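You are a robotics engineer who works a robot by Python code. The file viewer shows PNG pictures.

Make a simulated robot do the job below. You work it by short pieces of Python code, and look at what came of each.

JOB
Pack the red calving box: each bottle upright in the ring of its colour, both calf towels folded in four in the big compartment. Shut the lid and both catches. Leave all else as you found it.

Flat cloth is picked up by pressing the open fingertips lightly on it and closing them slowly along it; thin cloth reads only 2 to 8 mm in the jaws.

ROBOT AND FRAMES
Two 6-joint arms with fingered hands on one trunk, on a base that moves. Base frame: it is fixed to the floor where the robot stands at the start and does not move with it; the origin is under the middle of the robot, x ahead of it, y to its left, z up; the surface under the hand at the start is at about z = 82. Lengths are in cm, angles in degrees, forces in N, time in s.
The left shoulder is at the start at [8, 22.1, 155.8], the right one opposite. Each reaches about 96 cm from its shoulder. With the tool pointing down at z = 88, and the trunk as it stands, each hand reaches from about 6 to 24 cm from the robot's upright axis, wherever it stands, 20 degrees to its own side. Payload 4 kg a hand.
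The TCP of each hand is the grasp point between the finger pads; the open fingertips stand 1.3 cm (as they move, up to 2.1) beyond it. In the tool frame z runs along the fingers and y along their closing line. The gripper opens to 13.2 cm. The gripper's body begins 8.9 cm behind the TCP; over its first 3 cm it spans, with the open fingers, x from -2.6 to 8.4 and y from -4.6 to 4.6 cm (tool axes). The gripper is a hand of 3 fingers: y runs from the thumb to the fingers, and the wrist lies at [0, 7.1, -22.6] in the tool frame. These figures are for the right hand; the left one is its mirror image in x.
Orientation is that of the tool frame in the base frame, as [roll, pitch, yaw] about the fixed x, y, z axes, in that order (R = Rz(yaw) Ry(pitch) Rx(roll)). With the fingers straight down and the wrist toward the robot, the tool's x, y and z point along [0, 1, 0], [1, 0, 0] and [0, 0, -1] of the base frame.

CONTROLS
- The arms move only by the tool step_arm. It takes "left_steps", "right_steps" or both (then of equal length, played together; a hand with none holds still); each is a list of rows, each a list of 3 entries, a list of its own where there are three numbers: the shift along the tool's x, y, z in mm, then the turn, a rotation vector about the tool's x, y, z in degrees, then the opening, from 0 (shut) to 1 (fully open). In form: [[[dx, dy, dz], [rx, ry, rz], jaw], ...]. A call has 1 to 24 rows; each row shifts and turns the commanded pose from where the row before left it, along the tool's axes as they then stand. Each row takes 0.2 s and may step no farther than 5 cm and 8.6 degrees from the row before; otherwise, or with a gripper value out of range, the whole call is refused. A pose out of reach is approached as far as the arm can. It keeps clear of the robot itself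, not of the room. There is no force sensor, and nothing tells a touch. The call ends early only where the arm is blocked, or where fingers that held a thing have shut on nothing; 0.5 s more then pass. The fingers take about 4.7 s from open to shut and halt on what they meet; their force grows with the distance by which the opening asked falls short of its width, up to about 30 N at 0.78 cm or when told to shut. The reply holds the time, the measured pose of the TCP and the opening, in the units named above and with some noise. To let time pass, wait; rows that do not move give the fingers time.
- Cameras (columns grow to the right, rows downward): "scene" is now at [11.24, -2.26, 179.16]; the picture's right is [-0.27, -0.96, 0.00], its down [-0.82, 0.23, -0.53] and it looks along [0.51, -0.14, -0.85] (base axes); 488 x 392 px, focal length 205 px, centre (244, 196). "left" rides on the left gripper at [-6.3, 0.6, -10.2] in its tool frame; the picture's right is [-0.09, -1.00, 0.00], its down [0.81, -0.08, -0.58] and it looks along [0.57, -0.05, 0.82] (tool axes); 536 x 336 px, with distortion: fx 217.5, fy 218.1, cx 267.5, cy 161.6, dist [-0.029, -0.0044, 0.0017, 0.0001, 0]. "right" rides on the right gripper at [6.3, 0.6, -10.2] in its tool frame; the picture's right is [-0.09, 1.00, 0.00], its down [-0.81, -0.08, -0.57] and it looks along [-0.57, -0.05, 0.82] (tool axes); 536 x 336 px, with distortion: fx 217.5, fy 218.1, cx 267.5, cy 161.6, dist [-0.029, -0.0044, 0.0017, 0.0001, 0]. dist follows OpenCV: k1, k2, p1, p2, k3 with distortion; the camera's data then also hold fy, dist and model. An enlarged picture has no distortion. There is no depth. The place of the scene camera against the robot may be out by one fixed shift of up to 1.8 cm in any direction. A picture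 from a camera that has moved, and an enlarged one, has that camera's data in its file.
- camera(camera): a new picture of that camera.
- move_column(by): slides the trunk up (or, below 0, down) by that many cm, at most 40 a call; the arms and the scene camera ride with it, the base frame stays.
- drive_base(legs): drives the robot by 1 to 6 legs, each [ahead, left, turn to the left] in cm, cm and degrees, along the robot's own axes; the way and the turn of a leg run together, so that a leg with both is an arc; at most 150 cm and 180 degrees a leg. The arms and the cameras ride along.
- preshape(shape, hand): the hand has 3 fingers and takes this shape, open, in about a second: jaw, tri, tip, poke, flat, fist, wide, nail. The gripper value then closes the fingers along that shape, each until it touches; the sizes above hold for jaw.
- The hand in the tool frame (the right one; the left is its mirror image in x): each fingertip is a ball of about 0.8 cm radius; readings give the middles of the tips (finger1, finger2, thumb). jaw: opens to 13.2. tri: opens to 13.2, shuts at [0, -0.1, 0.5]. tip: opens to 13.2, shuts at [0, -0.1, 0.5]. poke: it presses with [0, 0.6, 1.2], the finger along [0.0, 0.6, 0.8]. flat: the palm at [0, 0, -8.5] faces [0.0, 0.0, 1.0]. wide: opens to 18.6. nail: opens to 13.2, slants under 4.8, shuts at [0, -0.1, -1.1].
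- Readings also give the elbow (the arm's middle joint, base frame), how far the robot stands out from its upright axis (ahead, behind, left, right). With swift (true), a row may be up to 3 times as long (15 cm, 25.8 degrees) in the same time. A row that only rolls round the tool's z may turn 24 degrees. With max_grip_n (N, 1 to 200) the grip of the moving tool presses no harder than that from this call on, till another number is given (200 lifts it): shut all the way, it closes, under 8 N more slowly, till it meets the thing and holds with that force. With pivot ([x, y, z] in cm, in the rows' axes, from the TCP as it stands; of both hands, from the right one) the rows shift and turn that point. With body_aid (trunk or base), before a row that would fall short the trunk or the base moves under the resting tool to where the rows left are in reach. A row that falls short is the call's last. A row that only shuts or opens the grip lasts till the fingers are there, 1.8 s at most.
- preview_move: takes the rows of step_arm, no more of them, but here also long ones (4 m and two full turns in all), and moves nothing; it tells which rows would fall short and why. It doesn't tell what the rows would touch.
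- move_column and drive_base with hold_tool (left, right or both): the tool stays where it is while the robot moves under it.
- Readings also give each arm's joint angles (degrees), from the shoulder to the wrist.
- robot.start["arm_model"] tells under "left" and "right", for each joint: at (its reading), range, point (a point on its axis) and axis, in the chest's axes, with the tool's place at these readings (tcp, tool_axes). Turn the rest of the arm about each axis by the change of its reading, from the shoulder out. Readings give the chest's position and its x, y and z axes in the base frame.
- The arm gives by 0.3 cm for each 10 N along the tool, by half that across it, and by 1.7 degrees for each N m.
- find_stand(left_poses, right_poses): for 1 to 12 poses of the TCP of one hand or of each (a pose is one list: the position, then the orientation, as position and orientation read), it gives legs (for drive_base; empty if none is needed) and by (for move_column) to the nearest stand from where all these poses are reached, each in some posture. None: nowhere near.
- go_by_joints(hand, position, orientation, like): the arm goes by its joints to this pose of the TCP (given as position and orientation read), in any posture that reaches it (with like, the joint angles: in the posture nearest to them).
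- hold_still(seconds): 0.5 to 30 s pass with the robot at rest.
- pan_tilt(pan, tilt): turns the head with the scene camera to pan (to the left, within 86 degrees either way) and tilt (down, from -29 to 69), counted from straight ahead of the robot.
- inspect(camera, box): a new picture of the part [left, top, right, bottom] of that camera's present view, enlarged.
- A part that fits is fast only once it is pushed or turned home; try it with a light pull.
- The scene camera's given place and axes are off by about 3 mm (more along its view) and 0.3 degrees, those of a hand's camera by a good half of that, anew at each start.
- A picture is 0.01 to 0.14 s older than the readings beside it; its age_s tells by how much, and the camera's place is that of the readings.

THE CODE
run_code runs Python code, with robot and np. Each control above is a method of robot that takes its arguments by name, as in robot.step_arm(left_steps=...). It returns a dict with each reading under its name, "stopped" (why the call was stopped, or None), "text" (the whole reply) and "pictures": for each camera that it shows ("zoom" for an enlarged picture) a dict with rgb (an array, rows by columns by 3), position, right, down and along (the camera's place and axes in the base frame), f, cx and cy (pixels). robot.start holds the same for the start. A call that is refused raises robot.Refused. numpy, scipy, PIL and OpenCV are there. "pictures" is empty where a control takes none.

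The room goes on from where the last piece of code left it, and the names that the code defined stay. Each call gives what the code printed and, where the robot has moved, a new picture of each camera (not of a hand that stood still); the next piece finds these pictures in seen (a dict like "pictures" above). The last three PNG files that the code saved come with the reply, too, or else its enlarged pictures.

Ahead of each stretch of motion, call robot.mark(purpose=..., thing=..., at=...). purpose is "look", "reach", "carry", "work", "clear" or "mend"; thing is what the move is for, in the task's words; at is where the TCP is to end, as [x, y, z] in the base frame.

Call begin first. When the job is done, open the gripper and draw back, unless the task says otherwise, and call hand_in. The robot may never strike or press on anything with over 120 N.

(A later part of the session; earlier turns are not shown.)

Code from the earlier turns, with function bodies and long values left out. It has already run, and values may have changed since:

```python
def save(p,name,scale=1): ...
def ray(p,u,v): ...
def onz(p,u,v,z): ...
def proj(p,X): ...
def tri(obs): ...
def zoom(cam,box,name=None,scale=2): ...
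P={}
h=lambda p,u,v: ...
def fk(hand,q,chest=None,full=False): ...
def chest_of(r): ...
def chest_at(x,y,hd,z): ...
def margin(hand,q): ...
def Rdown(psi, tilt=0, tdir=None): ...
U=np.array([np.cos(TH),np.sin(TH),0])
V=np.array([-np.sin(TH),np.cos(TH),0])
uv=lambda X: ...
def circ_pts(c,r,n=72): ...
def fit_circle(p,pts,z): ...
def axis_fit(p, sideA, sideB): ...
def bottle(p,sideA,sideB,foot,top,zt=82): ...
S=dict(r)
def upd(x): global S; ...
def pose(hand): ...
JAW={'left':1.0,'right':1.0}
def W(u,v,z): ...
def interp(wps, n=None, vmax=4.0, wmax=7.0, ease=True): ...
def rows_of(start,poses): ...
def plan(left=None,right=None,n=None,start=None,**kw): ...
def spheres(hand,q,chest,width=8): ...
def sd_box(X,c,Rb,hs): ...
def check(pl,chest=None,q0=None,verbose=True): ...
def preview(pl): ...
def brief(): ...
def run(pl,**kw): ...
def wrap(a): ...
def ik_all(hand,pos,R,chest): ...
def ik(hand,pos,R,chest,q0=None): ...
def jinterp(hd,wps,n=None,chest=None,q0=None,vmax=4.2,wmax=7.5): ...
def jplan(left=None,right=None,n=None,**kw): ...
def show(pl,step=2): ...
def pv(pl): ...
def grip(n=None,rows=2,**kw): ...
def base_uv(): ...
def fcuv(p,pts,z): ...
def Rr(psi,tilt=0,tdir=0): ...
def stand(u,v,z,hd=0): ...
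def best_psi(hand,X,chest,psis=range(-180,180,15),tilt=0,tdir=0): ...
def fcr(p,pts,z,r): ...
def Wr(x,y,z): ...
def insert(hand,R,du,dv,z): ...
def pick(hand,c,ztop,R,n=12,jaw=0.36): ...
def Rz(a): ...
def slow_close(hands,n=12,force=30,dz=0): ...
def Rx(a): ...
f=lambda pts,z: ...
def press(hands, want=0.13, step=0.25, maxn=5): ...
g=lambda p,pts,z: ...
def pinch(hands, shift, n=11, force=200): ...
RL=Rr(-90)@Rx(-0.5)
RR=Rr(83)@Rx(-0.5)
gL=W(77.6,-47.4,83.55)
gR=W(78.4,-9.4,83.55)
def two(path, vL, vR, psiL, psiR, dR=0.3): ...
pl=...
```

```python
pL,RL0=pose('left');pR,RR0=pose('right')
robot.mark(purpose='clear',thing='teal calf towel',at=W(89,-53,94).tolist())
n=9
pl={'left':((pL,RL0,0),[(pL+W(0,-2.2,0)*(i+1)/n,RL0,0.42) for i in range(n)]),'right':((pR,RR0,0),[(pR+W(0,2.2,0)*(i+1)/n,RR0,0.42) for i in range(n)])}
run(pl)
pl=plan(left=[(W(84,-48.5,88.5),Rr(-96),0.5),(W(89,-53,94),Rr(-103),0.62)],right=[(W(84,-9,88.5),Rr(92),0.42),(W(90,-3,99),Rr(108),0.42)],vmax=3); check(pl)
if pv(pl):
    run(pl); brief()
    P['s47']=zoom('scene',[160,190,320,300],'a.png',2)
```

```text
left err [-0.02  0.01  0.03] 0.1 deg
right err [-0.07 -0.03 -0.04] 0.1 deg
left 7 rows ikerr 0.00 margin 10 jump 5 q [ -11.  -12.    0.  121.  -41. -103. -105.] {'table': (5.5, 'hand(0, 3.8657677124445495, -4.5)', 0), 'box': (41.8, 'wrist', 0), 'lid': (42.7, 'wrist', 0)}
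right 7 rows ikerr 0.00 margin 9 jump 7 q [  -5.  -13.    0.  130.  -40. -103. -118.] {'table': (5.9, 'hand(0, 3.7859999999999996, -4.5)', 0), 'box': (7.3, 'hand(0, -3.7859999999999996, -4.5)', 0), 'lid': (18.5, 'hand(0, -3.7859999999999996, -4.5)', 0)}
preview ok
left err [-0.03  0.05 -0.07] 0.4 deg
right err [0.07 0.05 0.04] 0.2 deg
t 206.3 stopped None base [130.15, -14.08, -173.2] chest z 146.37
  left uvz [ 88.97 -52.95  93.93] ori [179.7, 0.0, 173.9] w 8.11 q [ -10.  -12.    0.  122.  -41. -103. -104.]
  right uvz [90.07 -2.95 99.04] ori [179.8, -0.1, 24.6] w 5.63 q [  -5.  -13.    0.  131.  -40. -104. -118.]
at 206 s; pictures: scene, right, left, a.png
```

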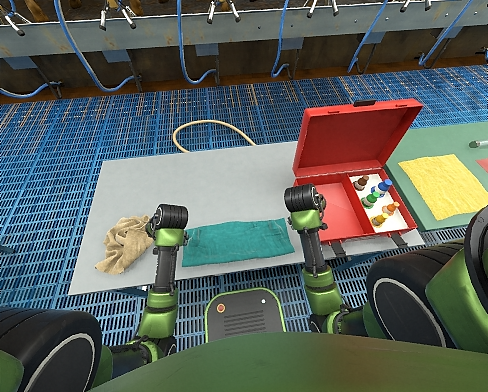

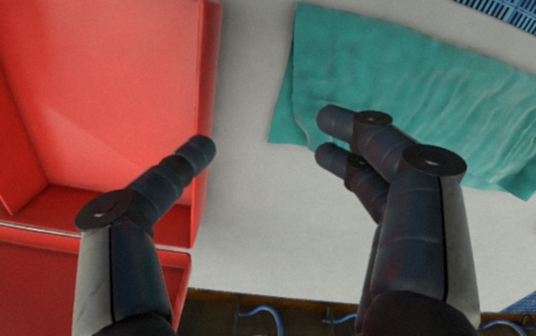

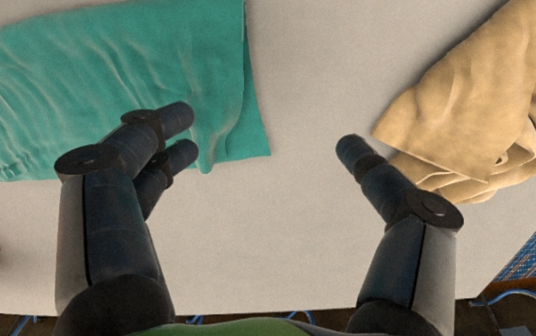

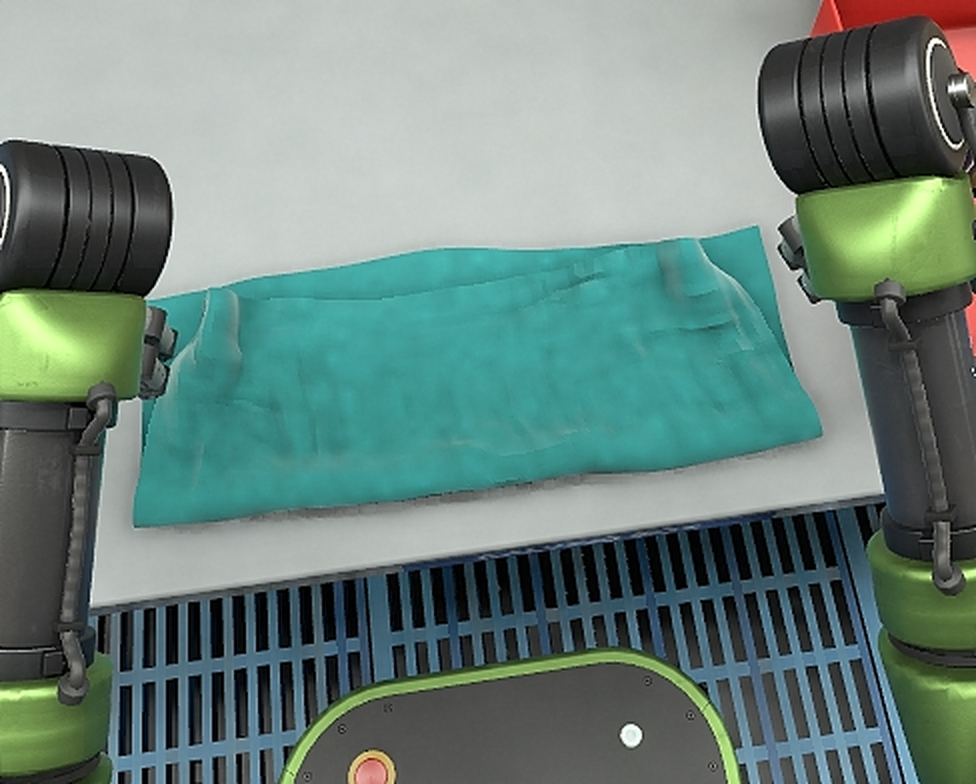

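```python
a=P['s47']
print('crease',f([(134,527),(480,492),(822,434)],82.9),'bottom far',f([(150,300),(450,249),(759,226)],82.55),'top far',f([(350,299),(480,285),(600,262)],82.9))
L=seen['left'];R_=seen['right']
print(g(L,[(270,155)],82.55),g(R_,[(267,142),(297,2)],82.6))
for st in [(127.6,-4,146.4),(125,0,146.4),(127.6,2,146.4)]:
    ch=stand(*st); print(st)
    for X,R in [(W(90.2,-28,84),Rr(-90)),(W(86,-26,98),Rr(-115,10)),(W(80,-18,110),Rr(-135,20,-10)),(W(74,3,113.5),Rr(-165,25)),(W(68.5,16,110),Rr(-178,28)),(W(78,16,96),Rr(180,22)),(W(88,16,86.5),Rr(180,18))]:
        q,o=ik('left',X,R,ch); print('  ',uv(X),q.round(),round(o,1),round(margin('left',q)))
```

```text
crease [[97.2, -51.7], [98.1, -28.5], [97.4, -4.6]] bottom far [[81.0, -50.8], [80.0, -28.6], [81.4, -5.2]] top far [[83.1, -36.2], [83.3, -26.7], [82.8, -17.6]]
[[81.1, -52.2]] [[81.2, -4.9], [97.6, -4.3]]
(127.6, -4, 146.4)
   [ 90.2 -28.   84. ] [-10. -13.   0. 105. -40. -98. -84.] 0 17
   [ 86. -26.  98.] [ -13.  -15.    0.  129.  -41.  -93. -109.] 0 18
   [ 80. -18. 110.] [ -23.   -3.    0.  137.  -41.  -94. -124.] 0 10
   [ 74.    3.  113.5] [ -46.   16.    0.  114.  -49.  -85. -134.] 0 30
   [ 68.5  16.  110. ] [ -51.   29.    0.   86.  -52.  -70. -129.] 0 43
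   [78. 16. 96.] [ -58.   18.    0.   82.  -54.  -68. -116.] 0 47
   [88.  16.  86.5] [ -67.   11.    0.   77.  -56.  -70. -101.] 0 40
(125, 0, 146.4)
   [ 90.2 -28.   84. ] [ -2. -18.   0. 109. -40. -92. -89.] 0 23
   [ 86. -26.  98.] [  -6.  -20.    0.  133.  -38.  -88. -113.] 0 14
   [ 80. -18. 110.] [ -17.   -9.    0.  143.  -37.  -92. -127.] 0 4
   [ 74.    3.  113.5] [ -45.   10.    0.  123.  -48.  -86. -136.] 0 24
   [ 68.5  16.  110. ] [ -51.   22.    0.   97.  -50.  -72. -133.] 0 39
   [78. 16. 96.] [ -58.   10.    0.   93.  -53.  -70. -118.] 0 45
   [88.  16.  86.5] [ -69.    4.    0.   86.  -56.  -72. -102.] 0 38
(127.6, 2, 146.4)
   [ 90.2 -28.   84. ] [  2. -14.   0. 106. -40. -90. -93.] 0 25
   [ 86. -26.  98.] [  -1.  -16.    0.  130.  -36.  -86. -118.] 0 17
   [ 80. -18. 110.] [ -12.   -6.    0.  140.  -33.  -89. -130.] 0 7
   [ 74.    3.  113.5] [ -40.   11.    0.  122.  -45.  -83. -138.] 0 25
   [ 68.5  16.  110. ] [ -47.   22.    0.   97.  -48.  -69. -135.] 0 37
   [78. 16. 96.] [ -54.   10.    0.   93.  -51.  -66. -121.] 0 49
   [88.  16.  86.5] [ -64.    3.    0.   88.  -55.  -69. -105.] 0 43
at 206 s; pictures: none, as the robot has not moved
```

```python
robot.mark(purpose='reach',thing='teal calf towel',at=W(90.2,-28.3,84).tolist())
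upd(robot.drive_base(legs=[[0,-26,0]])); print(base_uv())
P['s48']=zoom('scene',[110,190,270,300])
RL=Rr(-90)@Rx(-0.5); gL=W(90.2,-28.3,83.9)
pl=plan(left=[(gL+[0,0,3],RL,0.62),(gL+[0,0,1.5],RL,0.62)],right=[(W(95,38,103),Rr(95),0.42),(W(100,56,104),Rr(72),0.42)],vmax=4); check(pl)
if pv(pl):
    run(pl); brief()
    save(P['s48'],'a.png',2)
```

```text
[ 127.35   -3.91 -180.  ]
left 10 rows ikerr 0.00 margin 12 jump 2 q [ -8. -13.   0. 107. -40. -99. -87.] {'table': (5.1, 'hand(0, 4.446, -4.5)', 9), 'box': (24.8, 'hand(0, 4.446, -4.5)', 9), 'lid': (30.8, 'wrist', 9)}
right 10 rows ikerr 0.00 margin 11 jump 8 q [  55.    6.    0.  120.  -32.  -98. -139.] {'table': (19.5, 'hand(0, 3.7859999999999996, -4.5)', 0), 'box': (11.8, 'hand(0, 3.7859999999999996, -4.5)', 0), 'lid': (23.6, 'hand(0, 0, -13)', 0)}
preview ok
left err [ 0.01 -0.14  0.01] 0.1 deg
right err [ 0.05 -0.05  0.01] 0.2 deg
t 211.3 stopped None base [126.94, 10.96, -173.3] chest z 146.37
  left uvz [ 90.21 -28.44  85.41] ori [179.6, 0.1, -173.3] w 8.13 q [ -8. -13.   0. 108. -40. -99. -87.]
  right uvz [100.05  55.95 104.01] ori [-179.9, -0.1, -11.4] w 5.63 q [  55.    6.    0.  121.  -31.  -98. -140.]
at 211 s; pictures: scene, right, left, a.png
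```

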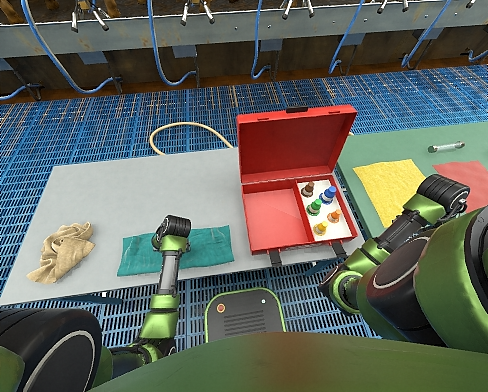

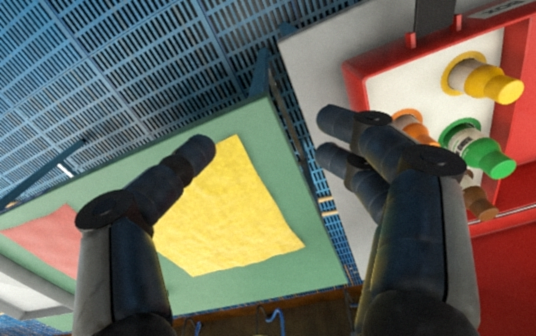

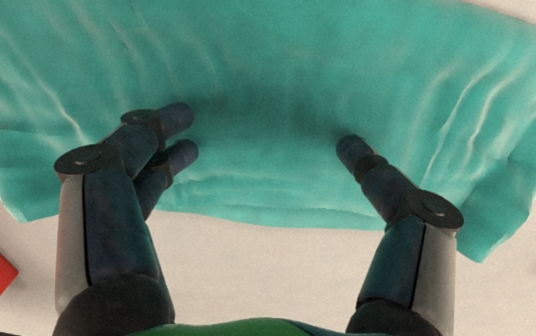

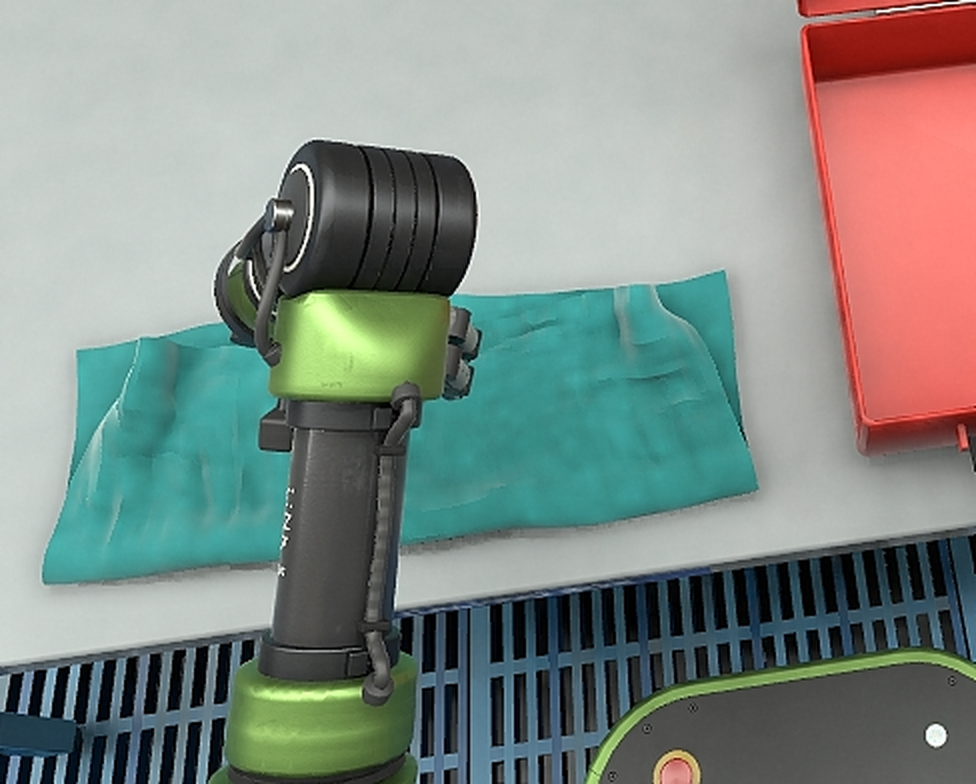

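```python
a=P['s48']; E=np.array(f([(44,582),(758,489),(77,351),(724,270)],82.8)); print(E,E.mean(0))
vm=float(E[:,1].mean()); gL=W(90.0,vm,83.85)
run(plan(left=[(gL,RL,0.62)],n=2)); CMD={'left':83.85}; press(['left'],want=0.12)
robot.mark(purpose='work',thing='teal calf towel',at=gL.tolist())
grip(200,rows=3,left=0); print(S['left_fingertips'])
P['l49']=zoom('left',[120,20,420,260],'a.png',2)
P['s49']=zoom('scene',[110,190,270,300],'b.png',2)
```

```text
[[ 97.  -51.5]
 [ 97.5  -4.5]
 [ 81.2 -51.8]
 [ 81.5  -5.2]] [ 89.3  -28.25]
left err [0.04 0.07 0.15] 0.1 deg
{'left': (84.0, 0.15, 8.11)}
grip {'left': 0.91} None
[[-1.23, 0.82, 0.44], [1.22, 0.88, 0.54], [-0.01, -1.29, 0.28]]
at 218 s; pictures: scene, left, a.png, b.png
```

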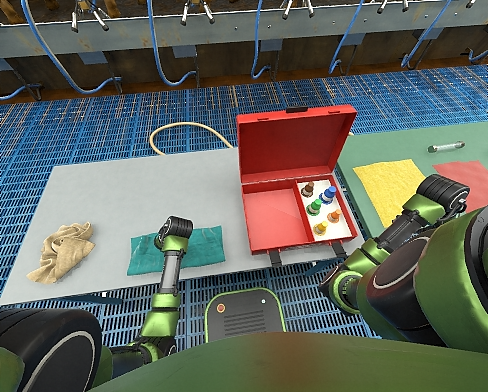

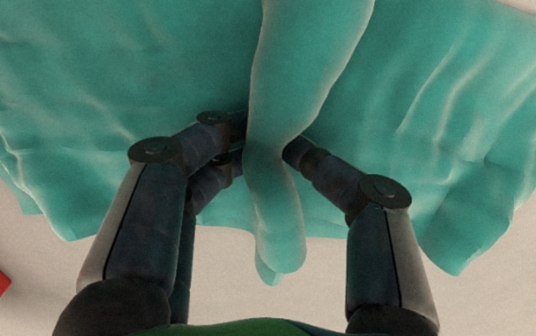

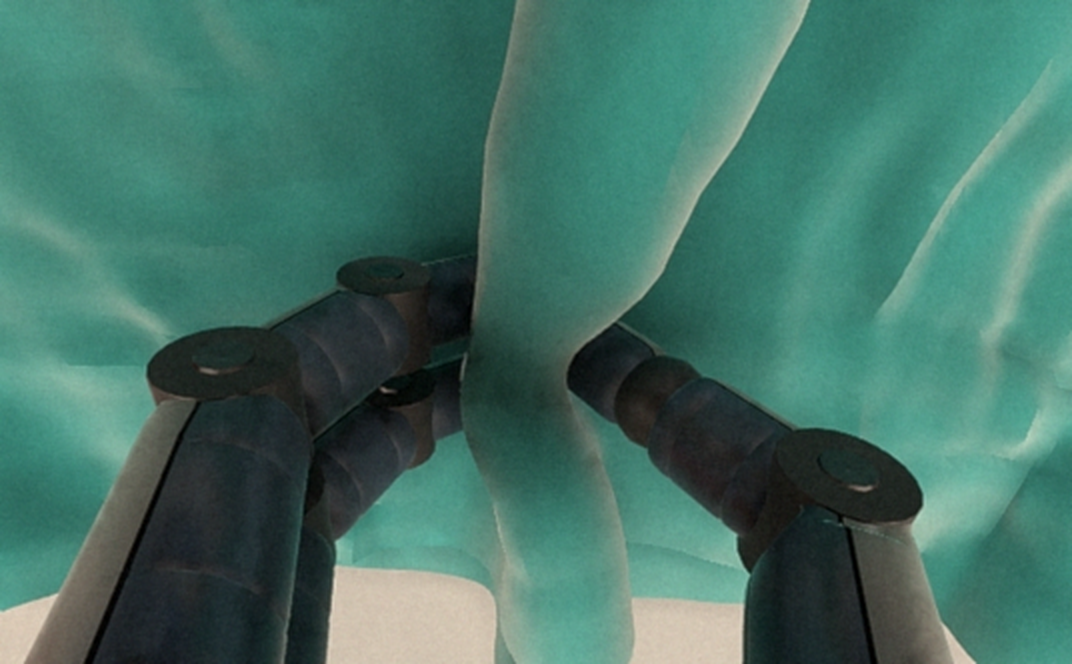

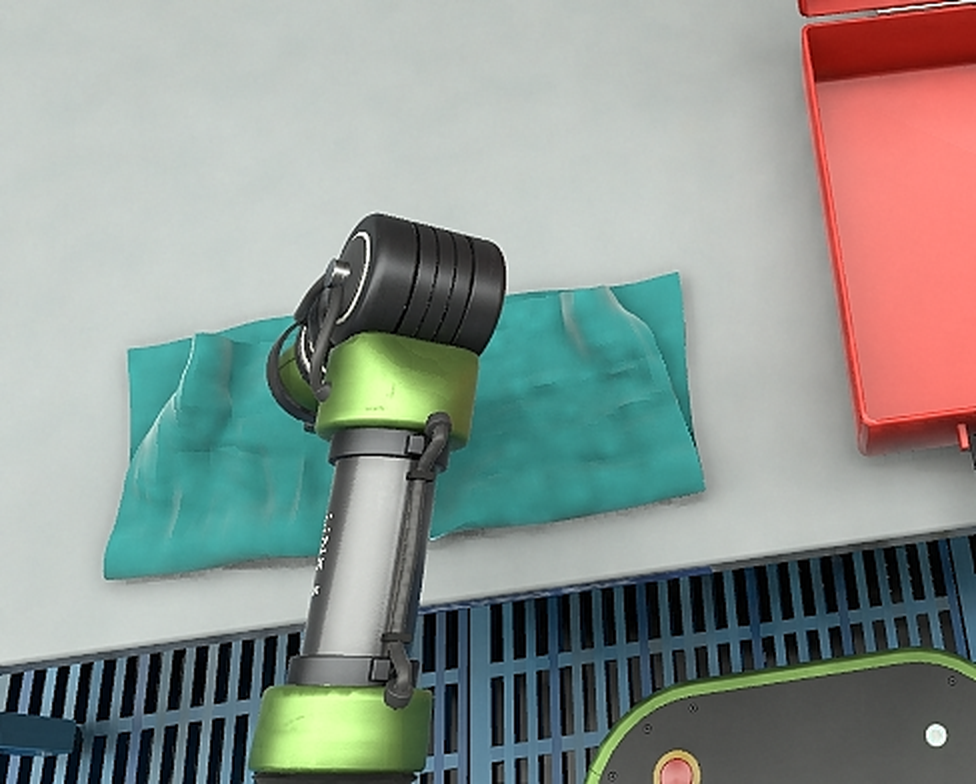

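```python
p0,R0=pose('left')
pl=plan(left=[(W(89,vm,90),Rr(-100),0),(W(84,vm,100),Rr(-120),0),(W(78,-24,110),Rr(-140,8,0),0)],vmax=3); check(pl)
if pv(pl):
    robot.mark(purpose='carry',thing='teal calf towel',at=W(88,16,86.5).tolist())
    run(pl); brief()
    P['s50']=zoom('scene',[110,150,270,290],'a.png',2)
    P['r50']=zoom('right',[336,0,536,200],'b.png',2)
```

```text
left 11 rows ikerr 0.00 margin 16 jump 7 q [ -11.    6.    0.  131.  -31.  -99. -143.] {'table': (5.5, 'hand(0, 2.4, -4.5)', 0), 'box': (25.0, 'wrist', 0), 'lid': (28.7, 'hand(0, 0, -13)', 10)}
preview ok
left err [ 0.16 -0.16 -0.16] 0.2 deg
t 225.3 stopped None base [126.94, 10.96, -173.3] chest z 146.37
  left uvz [ 78.16 -24.16 109.84] ori [-174.0, -5.2, 136.6] w 0.91 q [ -10.    5.    0.  132.  -31.  -99. -143.]
  right uvz [100.05  55.95 103.99] ori [-179.8, -0.1, -11.3] w 5.63 q [  55.    6.    0.  121.  -31.  -98. -140.]
at 226 s; pictures: scene, left, a.png, b.png
```

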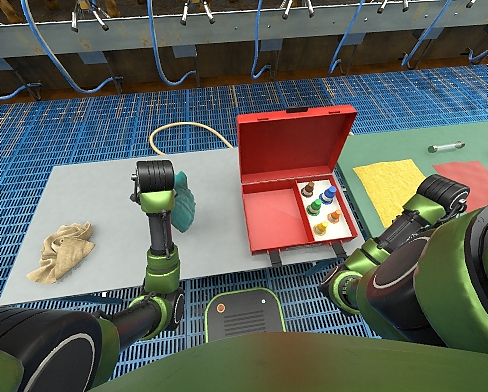

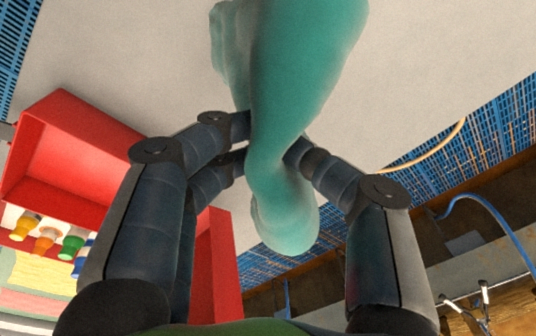

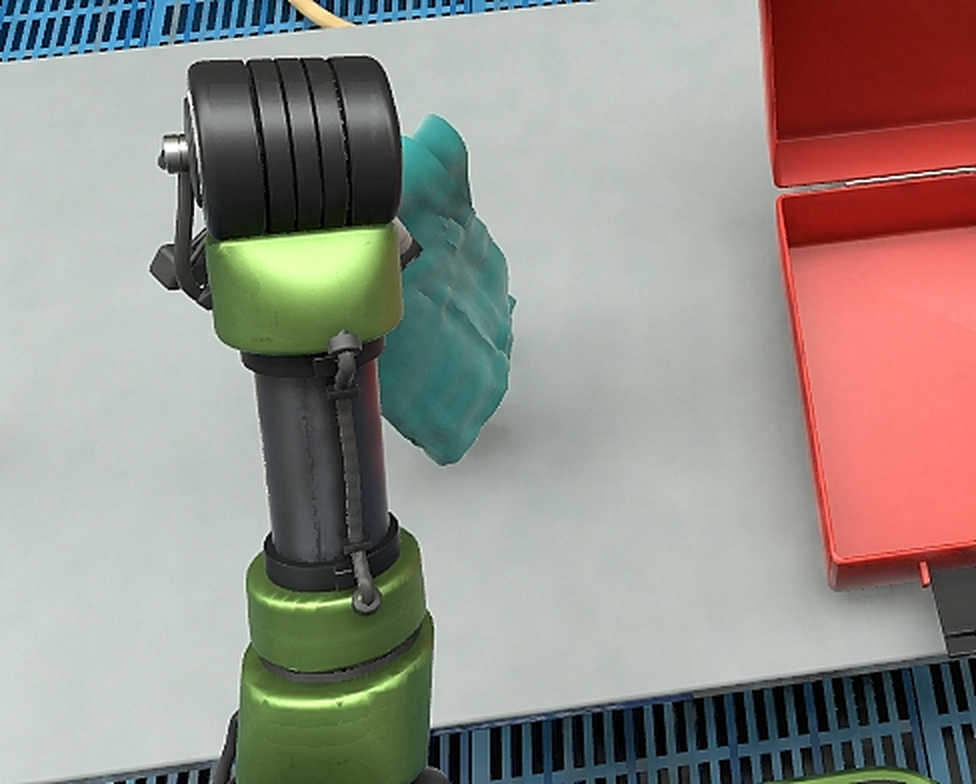

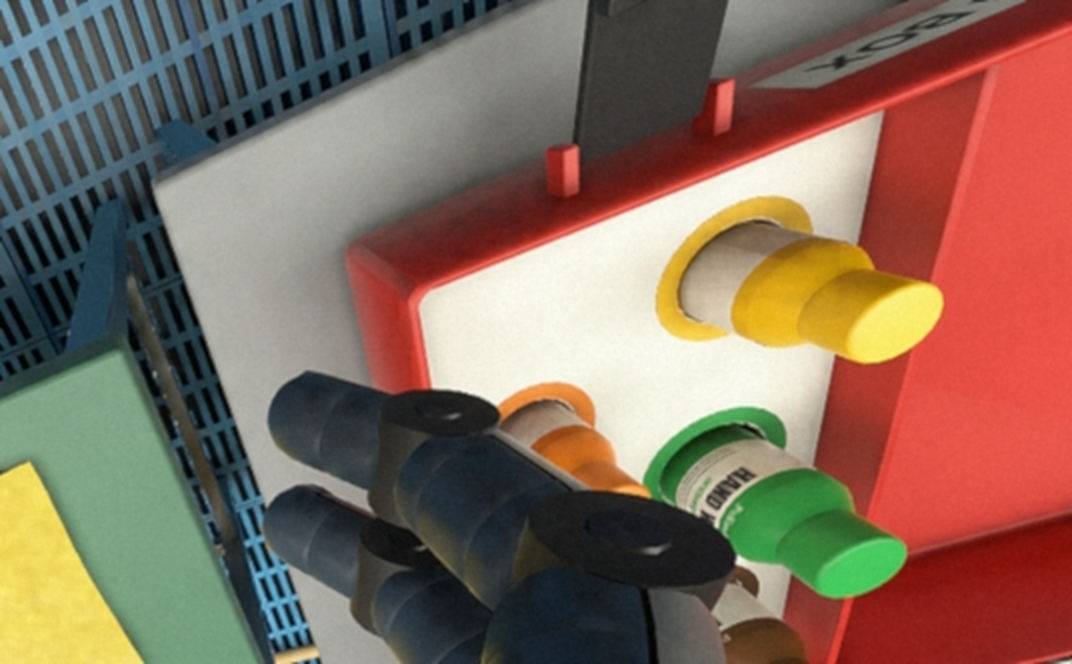

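```python
pl=plan(left=[(W(77,-10,114.5),Rr(-155,16,0),0),(W(74,8,114.5),Rr(-172,20,0),0),(W(71,16,112),Rr(180,20,0),0),(W(70.5,16,107.5),Rr(180,18,0),0)],vmax=3); check(pl)
if pv(pl):
    run(pl); brief()
    P['s51']=zoom('scene',[215,140,345,270],'a.png',2)
```

```text
left 17 rows ikerr 0.00 margin 15 jump 7 q [ -50.   30.    0.   85.  -42.  -74. -134.] {'table': (21.9, 'elbow', 2), 'box': (18.5, 'hand(0, 2.4, -4.5)', 16), 'lid': (5.3, 'hand(0, -2.4, -4.5)', 16)}
preview ok
left err [0.02 0.02 0.12] 0.4 deg
t 232.3 stopped None base [126.94, 10.96, -173.3] chest z 146.37
  left uvz [ 70.52  16.02 107.62] ori [-162.0, -0.3, 96.4] w 0.86 q [ -50.   29.    0.   87.  -42.  -74. -134.]
  right uvz [100.03  55.97 103.97] ori [-179.8, -0.1, -11.3] w 5.63 q [  55.    6.    0.  121.  -31.  -98. -140.]
at 233 s; pictures: scene, left, a.png
```

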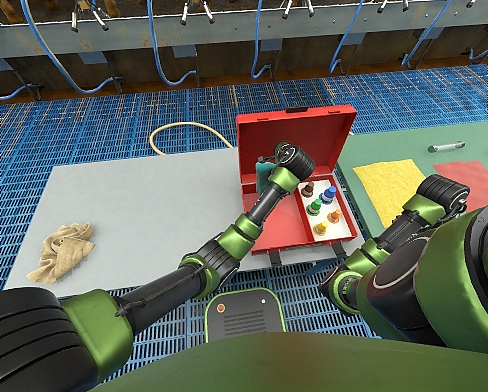

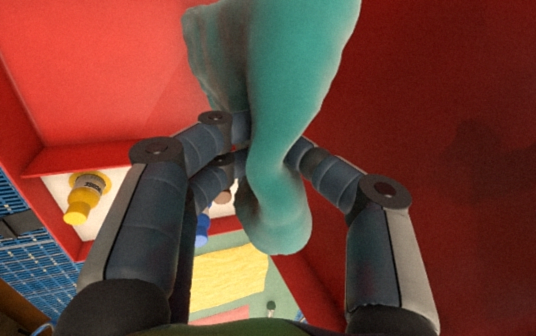

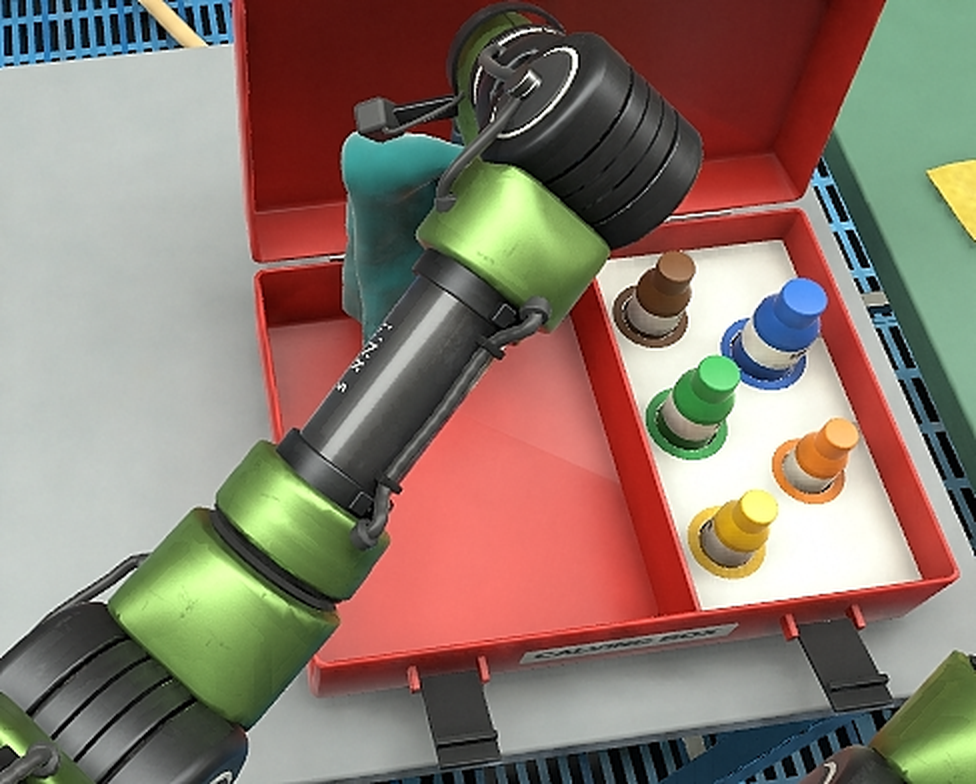

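```python
def onplane(p,x,y,nrm,d):
    o,r_=ray(p,x,y); return uv(o+r_*(d-o@nrm)/(r_@nrm))
L=seen['left']; print([onplane(L,182,15,V,v) for v in (8,9,10)],onplane(P['s51'],365/2,355/2,U,71))
pl=plan(left=[(W(73,16,103),Rr(180,18,0),0),(W(81,16,94),Rr(180,20,0),0),(W(88.3,16,86.8),Rr(180,22,0),0)],vmax=2.5); check(pl)
q=ik('left',W(88.3,16,86.8),Rr(180,22,0),chest_of(S))[0]
print([(nm,uv(c).round(1),rad) for nm,c,rad in spheres('left',q,chest_of(S),3) if nm.startswith('hand')])
if pv(pl):
    run(pl); brief()
    P['s52']=zoom('scene',[215,160,345,270],'a.png',2)
```

```text
[array([ 74.22,   8.  , 155.05]), array([ 74.26,   9.  , 131.93]), array([ 74.31,  10.  , 108.8 ])] [71.   11.35 85.2 ]
left 13 rows ikerr 0.00 margin 38 jump 4 q [-69.  11.   0.  77. -61. -70. -98.] {'table': (5.2, 'hand(0, 2.4, -4.5)', 12), 'box': (-2.5, 'hand(0, 2.4, -4.5)', 12), 'lid': (5.7, 'hand(0, -2.4, -4.5)', 0)}
[('hand(0, 3.5, -18)', array([ 98.2,  15.9, 102.1]), 4.5), ('hand(0, 0, -13)', array([93.1, 15.9, 98.8]), 4.2), ('hand(-6.3, 0.6, -10.2)', array([92.6,  9.6, 95.9]), 2.3), ('hand(0, 3, -9)', array([94.4, 15.9, 93.9]), 2.6), ('hand(0, -3, -9)', array([88.8, 15.9, 96.2]), 2.2), ('hand(0, 3.15, -4.5)', array([92.8, 15.9, 89.7]), 2.3), ('hand(0, -3.15, -4.5)', array([87. , 15.9, 92.1]), 1.5)]
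preview ok
left err [-0.05 -0.16 -0.03] 0.2 deg
t 236.0 stopped None base [126.94, 10.96, -173.3] chest z 146.37
  left uvz [88.25 15.84 86.77] ori [-158.0, 0.1, 96.9] w 0.86 q [-69.  10.   0.  78. -61. -71. -98.]
  right uvz [100.04  55.97 103.97] ori [-179.8, -0.1, -11.3] w 5.63 q [  55.    6.    0.  121.  -31.  -98. -140.]
at 236 s; pictures: scene, left, a.png
```

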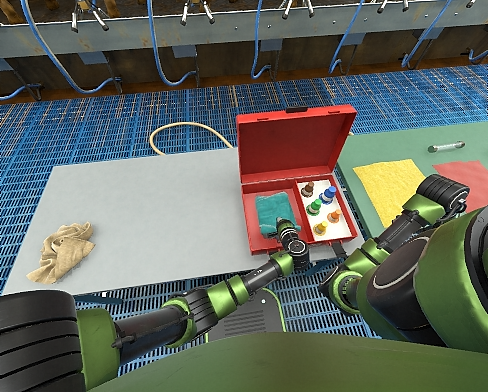

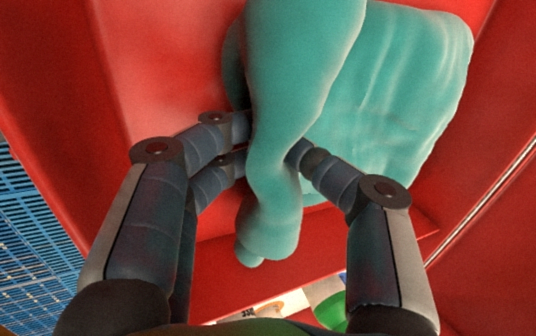

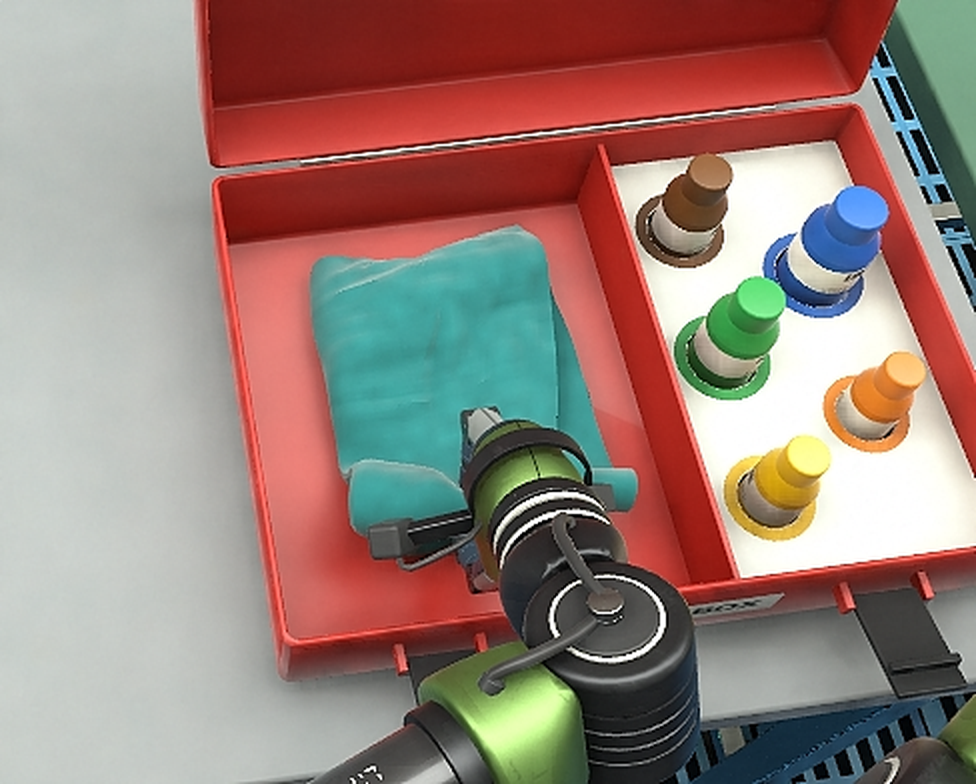

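```python
p0,R0=pose('left')
robot.mark(purpose='clear',thing='teal calf towel',at=W(90,-24,99).tolist())
run({'left':((p0,R0,0),[(p0+W(0,0,0.15)*(i+1),R0,0.3) for i in range(6)])})
pl=plan(left=[(W(89.5,15.5,93),Rr(180,18,0),0.36),(W(90,8,98),Rr(-172,10,0),0.42),(W(90,-24,99),Rr(-130),0.45)],vmax=4); check(pl)
if pv(pl):
    run(pl); brief()
    P['s53']=zoom('scene',[230,170,330,265],'a.png',2)
    P['s53b']=zoom('scene',[15,205,115,295],'b.png',2)
```

```text
left err [ 0.02  0.03 -0.08] 0.1 deg
left 13 rows ikerr 0.00 margin 15 jump 9 q [ -16.  -15.    0.  132.  -36.  -97. -126.] {'table': (8.2, 'hand(0, 3.47264454605519, -4.5)', 0), 'box': (0.5, 'hand(0, 3.47264454605519, -4.5)', 0), 'lid': (20.2, 'hand(0, -3.47264454605519, -4.5)', 0)}
preview ok
left err [0.02 0.04 0.15] 0.6 deg
t 241.3 stopped None base [126.94, 10.96, -173.3] chest z 146.37
  left uvz [ 90.02 -23.96  99.15] ori [-179.5, -0.2, 146.5] w 5.84 q [ -16.  -16.    0.  133.  -37.  -97. -125.]
  right uvz [100.03  55.93 103.98] ori [-179.8, -0.1, -11.3] w 5.63 q [  55.    6.    0.  121.  -31.  -98. -140.]
at 241 s; pictures: scene, left, a.png, b.png
```

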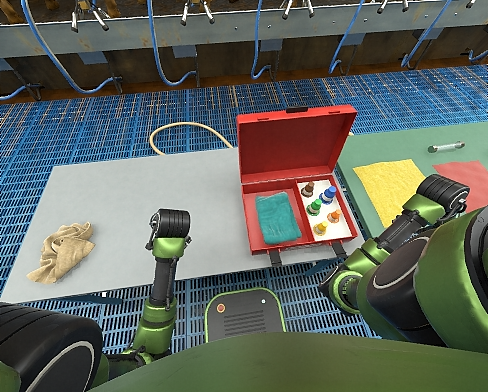

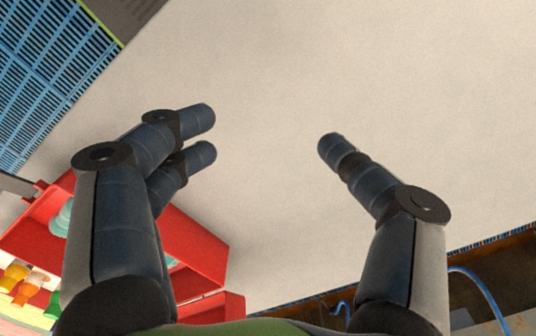

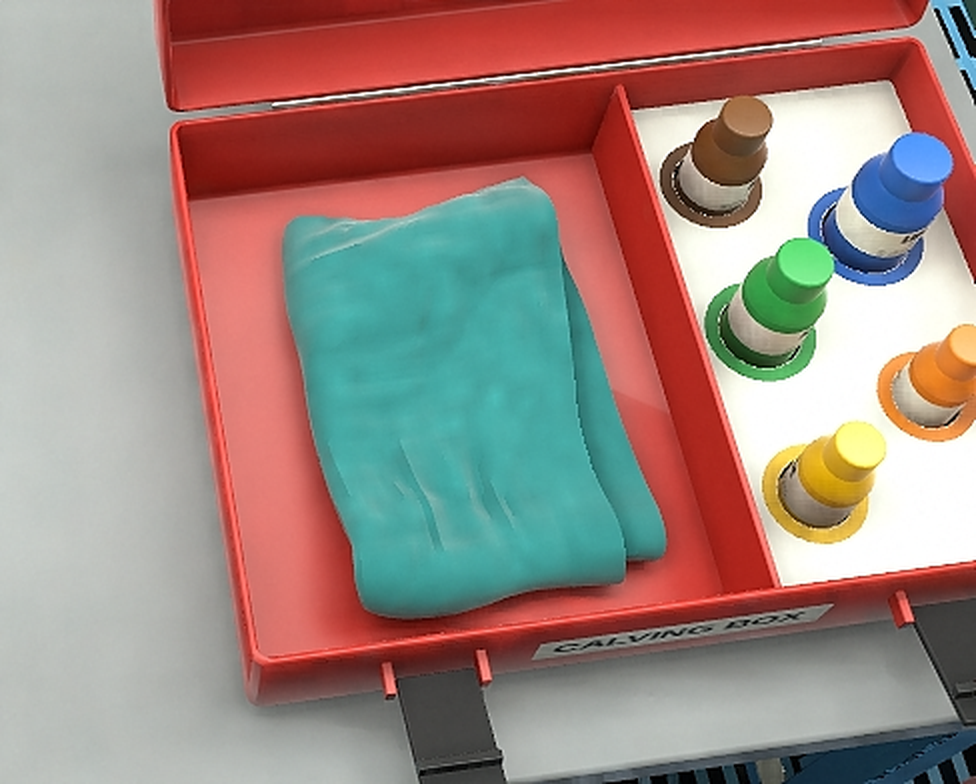

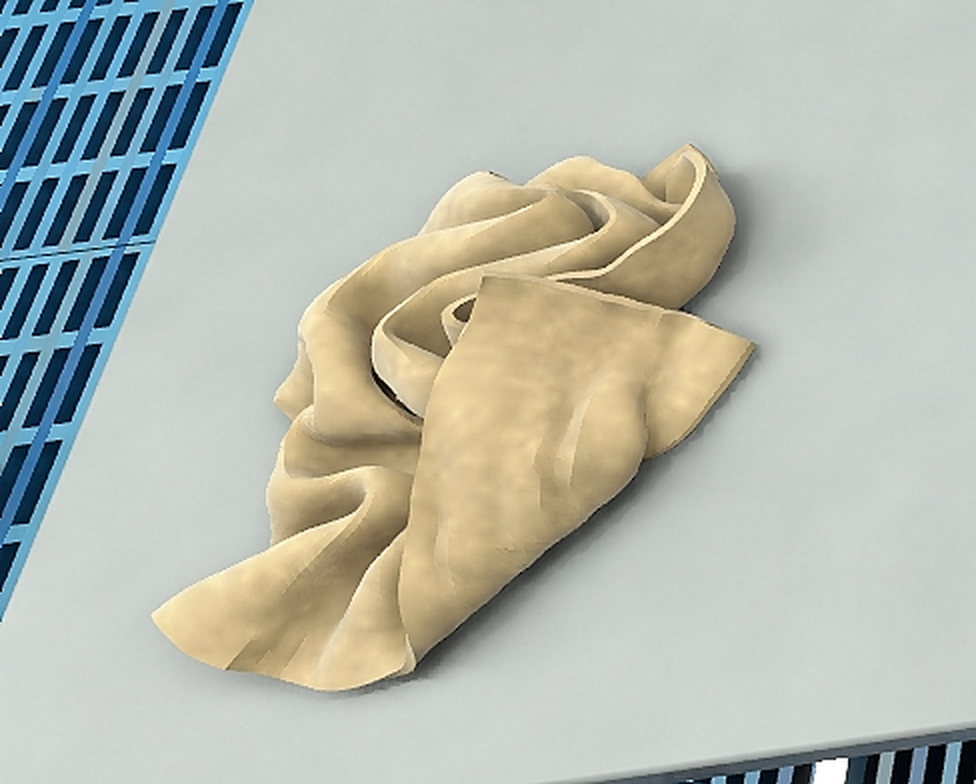

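```python
a=P['s53']; print('teal',f([(285,220),(525,178),(665,555),(365,605),(625,580)],84))
print('beige A',uv(tri([h(P['s53b'],482,276),h(P['s5a'],333,365),h(P['r1b'],525,460),h(P['s1c'],815,377)])[0]))
print('beige B',uv(tri([h(P['s53b'],151,614),h(P['s5a'],570,240)])[0]))
print('beige C',uv(tri([h(P['s5a'],291,560),h(P['r1b'],500,96)])[0]))
print('fold',uv(tri([h(P['s53b'],755,345),h(P['s5a'],196,408),h(P['r1b'],815,243)])[0]))
pl=plan(right=[(W(94,40,104),Rr(95),0.42),(W(84,18,103),Rr(125),0.42)],vmax=4.3); check(pl)
if pv(pl):
    robot.mark(purpose='reach',thing='beige calf towel',at=W(85,-72,90).tolist())
    run(pl)
    upd(robot.drive_base(legs=[[0,63,0]])); brief(); print(base_uv())
    P['s54']=zoom('scene',[180,195,280,285],'a.png',2)
    P['l54f']=seen['left'] if False else robot.camera(camera='left')['pictures']['left']
    P['r54f']=robot.camera(camera='right')['pictures']['right']
```

```text
teal [[69.2, 9.0], [68.3, 23.5], [91.9, 25.3], [92.4, 9.3], [92.9, 22.9]]
beige A [ 79.49 -72.42  88.39]
beige B [ 91.77 -86.4   83.48]
beige C [ 70.2  -69.2   82.59]
fold [ 82.08 -63.19  82.33]
right 11 rows ikerr 0.00 margin 11 jump 8 q [ -11.   -3.    0.  128.  -37. -104. -130.] {'table': (22.7, 'hand(0, 3.7859999999999996, -4.5)', 10), 'box': (15.0, 'hand(0, 3.7859999999999996, -4.5)', 10), 'lid': (16.7, 'hand(0, -3.7859999999999996, -4.5)', 10)}
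preview ok
right err [ 0.01 -0.15  0.21] 0.3 deg
t 247.9 stopped None base [134.24, -51.31, -173.5] chest z 146.37
  left uvz [ 89.82 -86.58  99.11] ori [-179.5, -0.1, 146.1] w 5.86 q [ -16.  -16.    0.  133.  -37.  -96. -125.]
  right uvz [ 84.1  -44.65 103.16] ori [179.7, 0.3, 41.2] w 5.63 q [ -11.   -3.    0.  129.  -37. -104. -130.]
[127.34 -66.62 179.8 ]
at 248 s; pictures: scene, right, left, a.png
```

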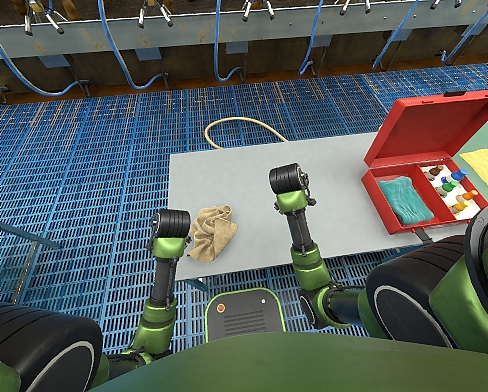

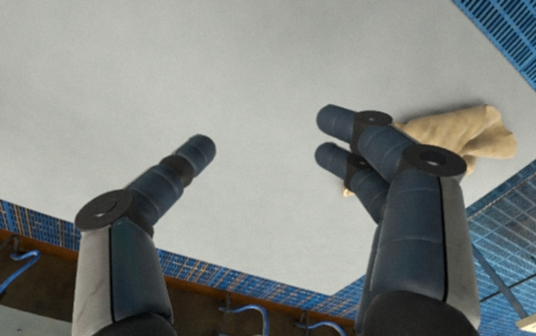

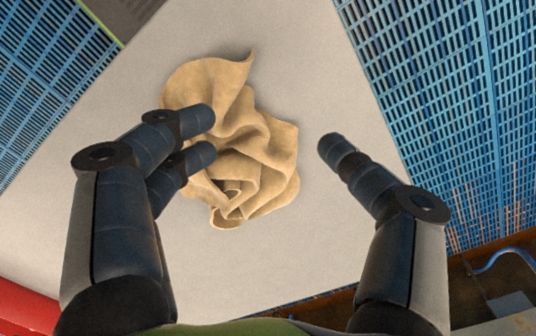

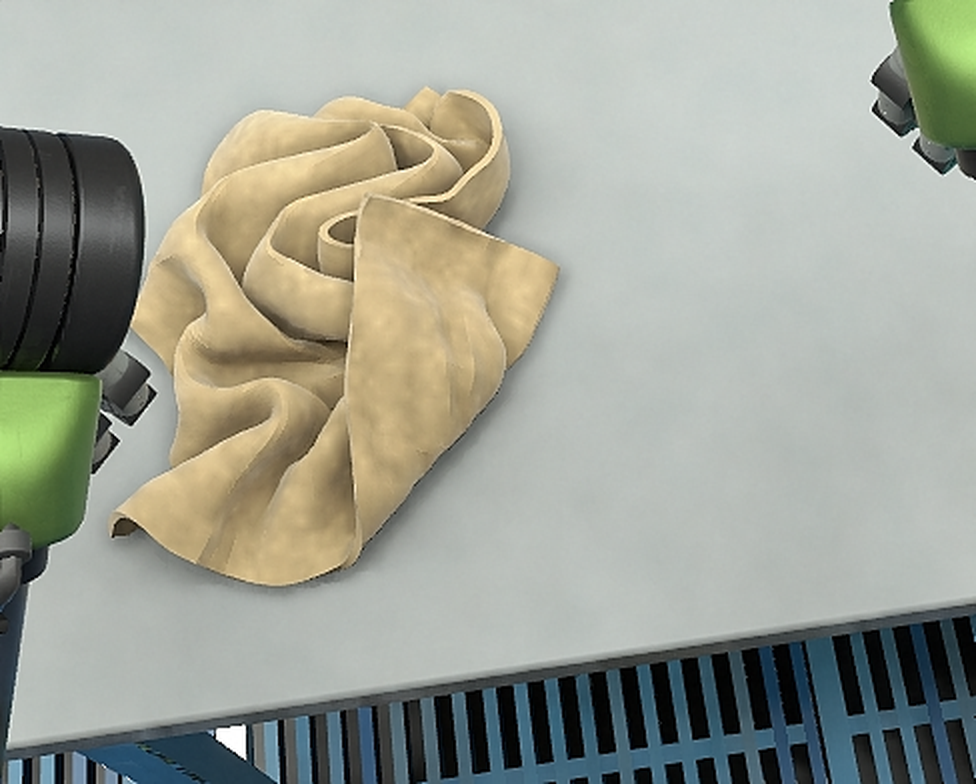

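```python
P['l54']=zoom('left',[150,35,320,245],'a.png',2)
P['s54b']=zoom('scene',[203,200,243,236],'b.png',2)
P['r54']=zoom('right',[380,85,536,185],'c.png',2)
s=P['s54']
print('A',uv(tri([h(s,369,194),h(P['s53b'],482,276),h(P['s5a'],333,365),h(P['r1b'],525,460)])[0]))
print('fold1',uv(tri([h(s,560,267),h(P['s5a'],196,408),h(P['r1b'],815,243)])[0]))
print('C',uv(tri([h(s,428,87),h(P['s5a'],291,560),h(P['r1b'],500,96)])[0]))
print('B',uv(tri([h(s,112,537),(P['l54f'],252,46)])[0]))
print('fold2',uv(tri([h(s,355,567),h(P['s53b'],410,672),h(P['s5a'],370,215)])[0]))
print('D?',uv(tri([(P['l54f'],298,127),h(P['s5a'],558,365)])[0]))
```

```text
A [ 79.25 -72.39  88.59]
fold1 [ 81.95 -63.26  82.67]
C [ 70.31 -69.03  82.47]
B [ 92.67 -86.6   81.22]
fold2 [ 95.85 -74.12  83.33]
D? [ 82.06 -85.72  83.2 ]
at 248 s; pictures: a.png, b.png, c.png
```

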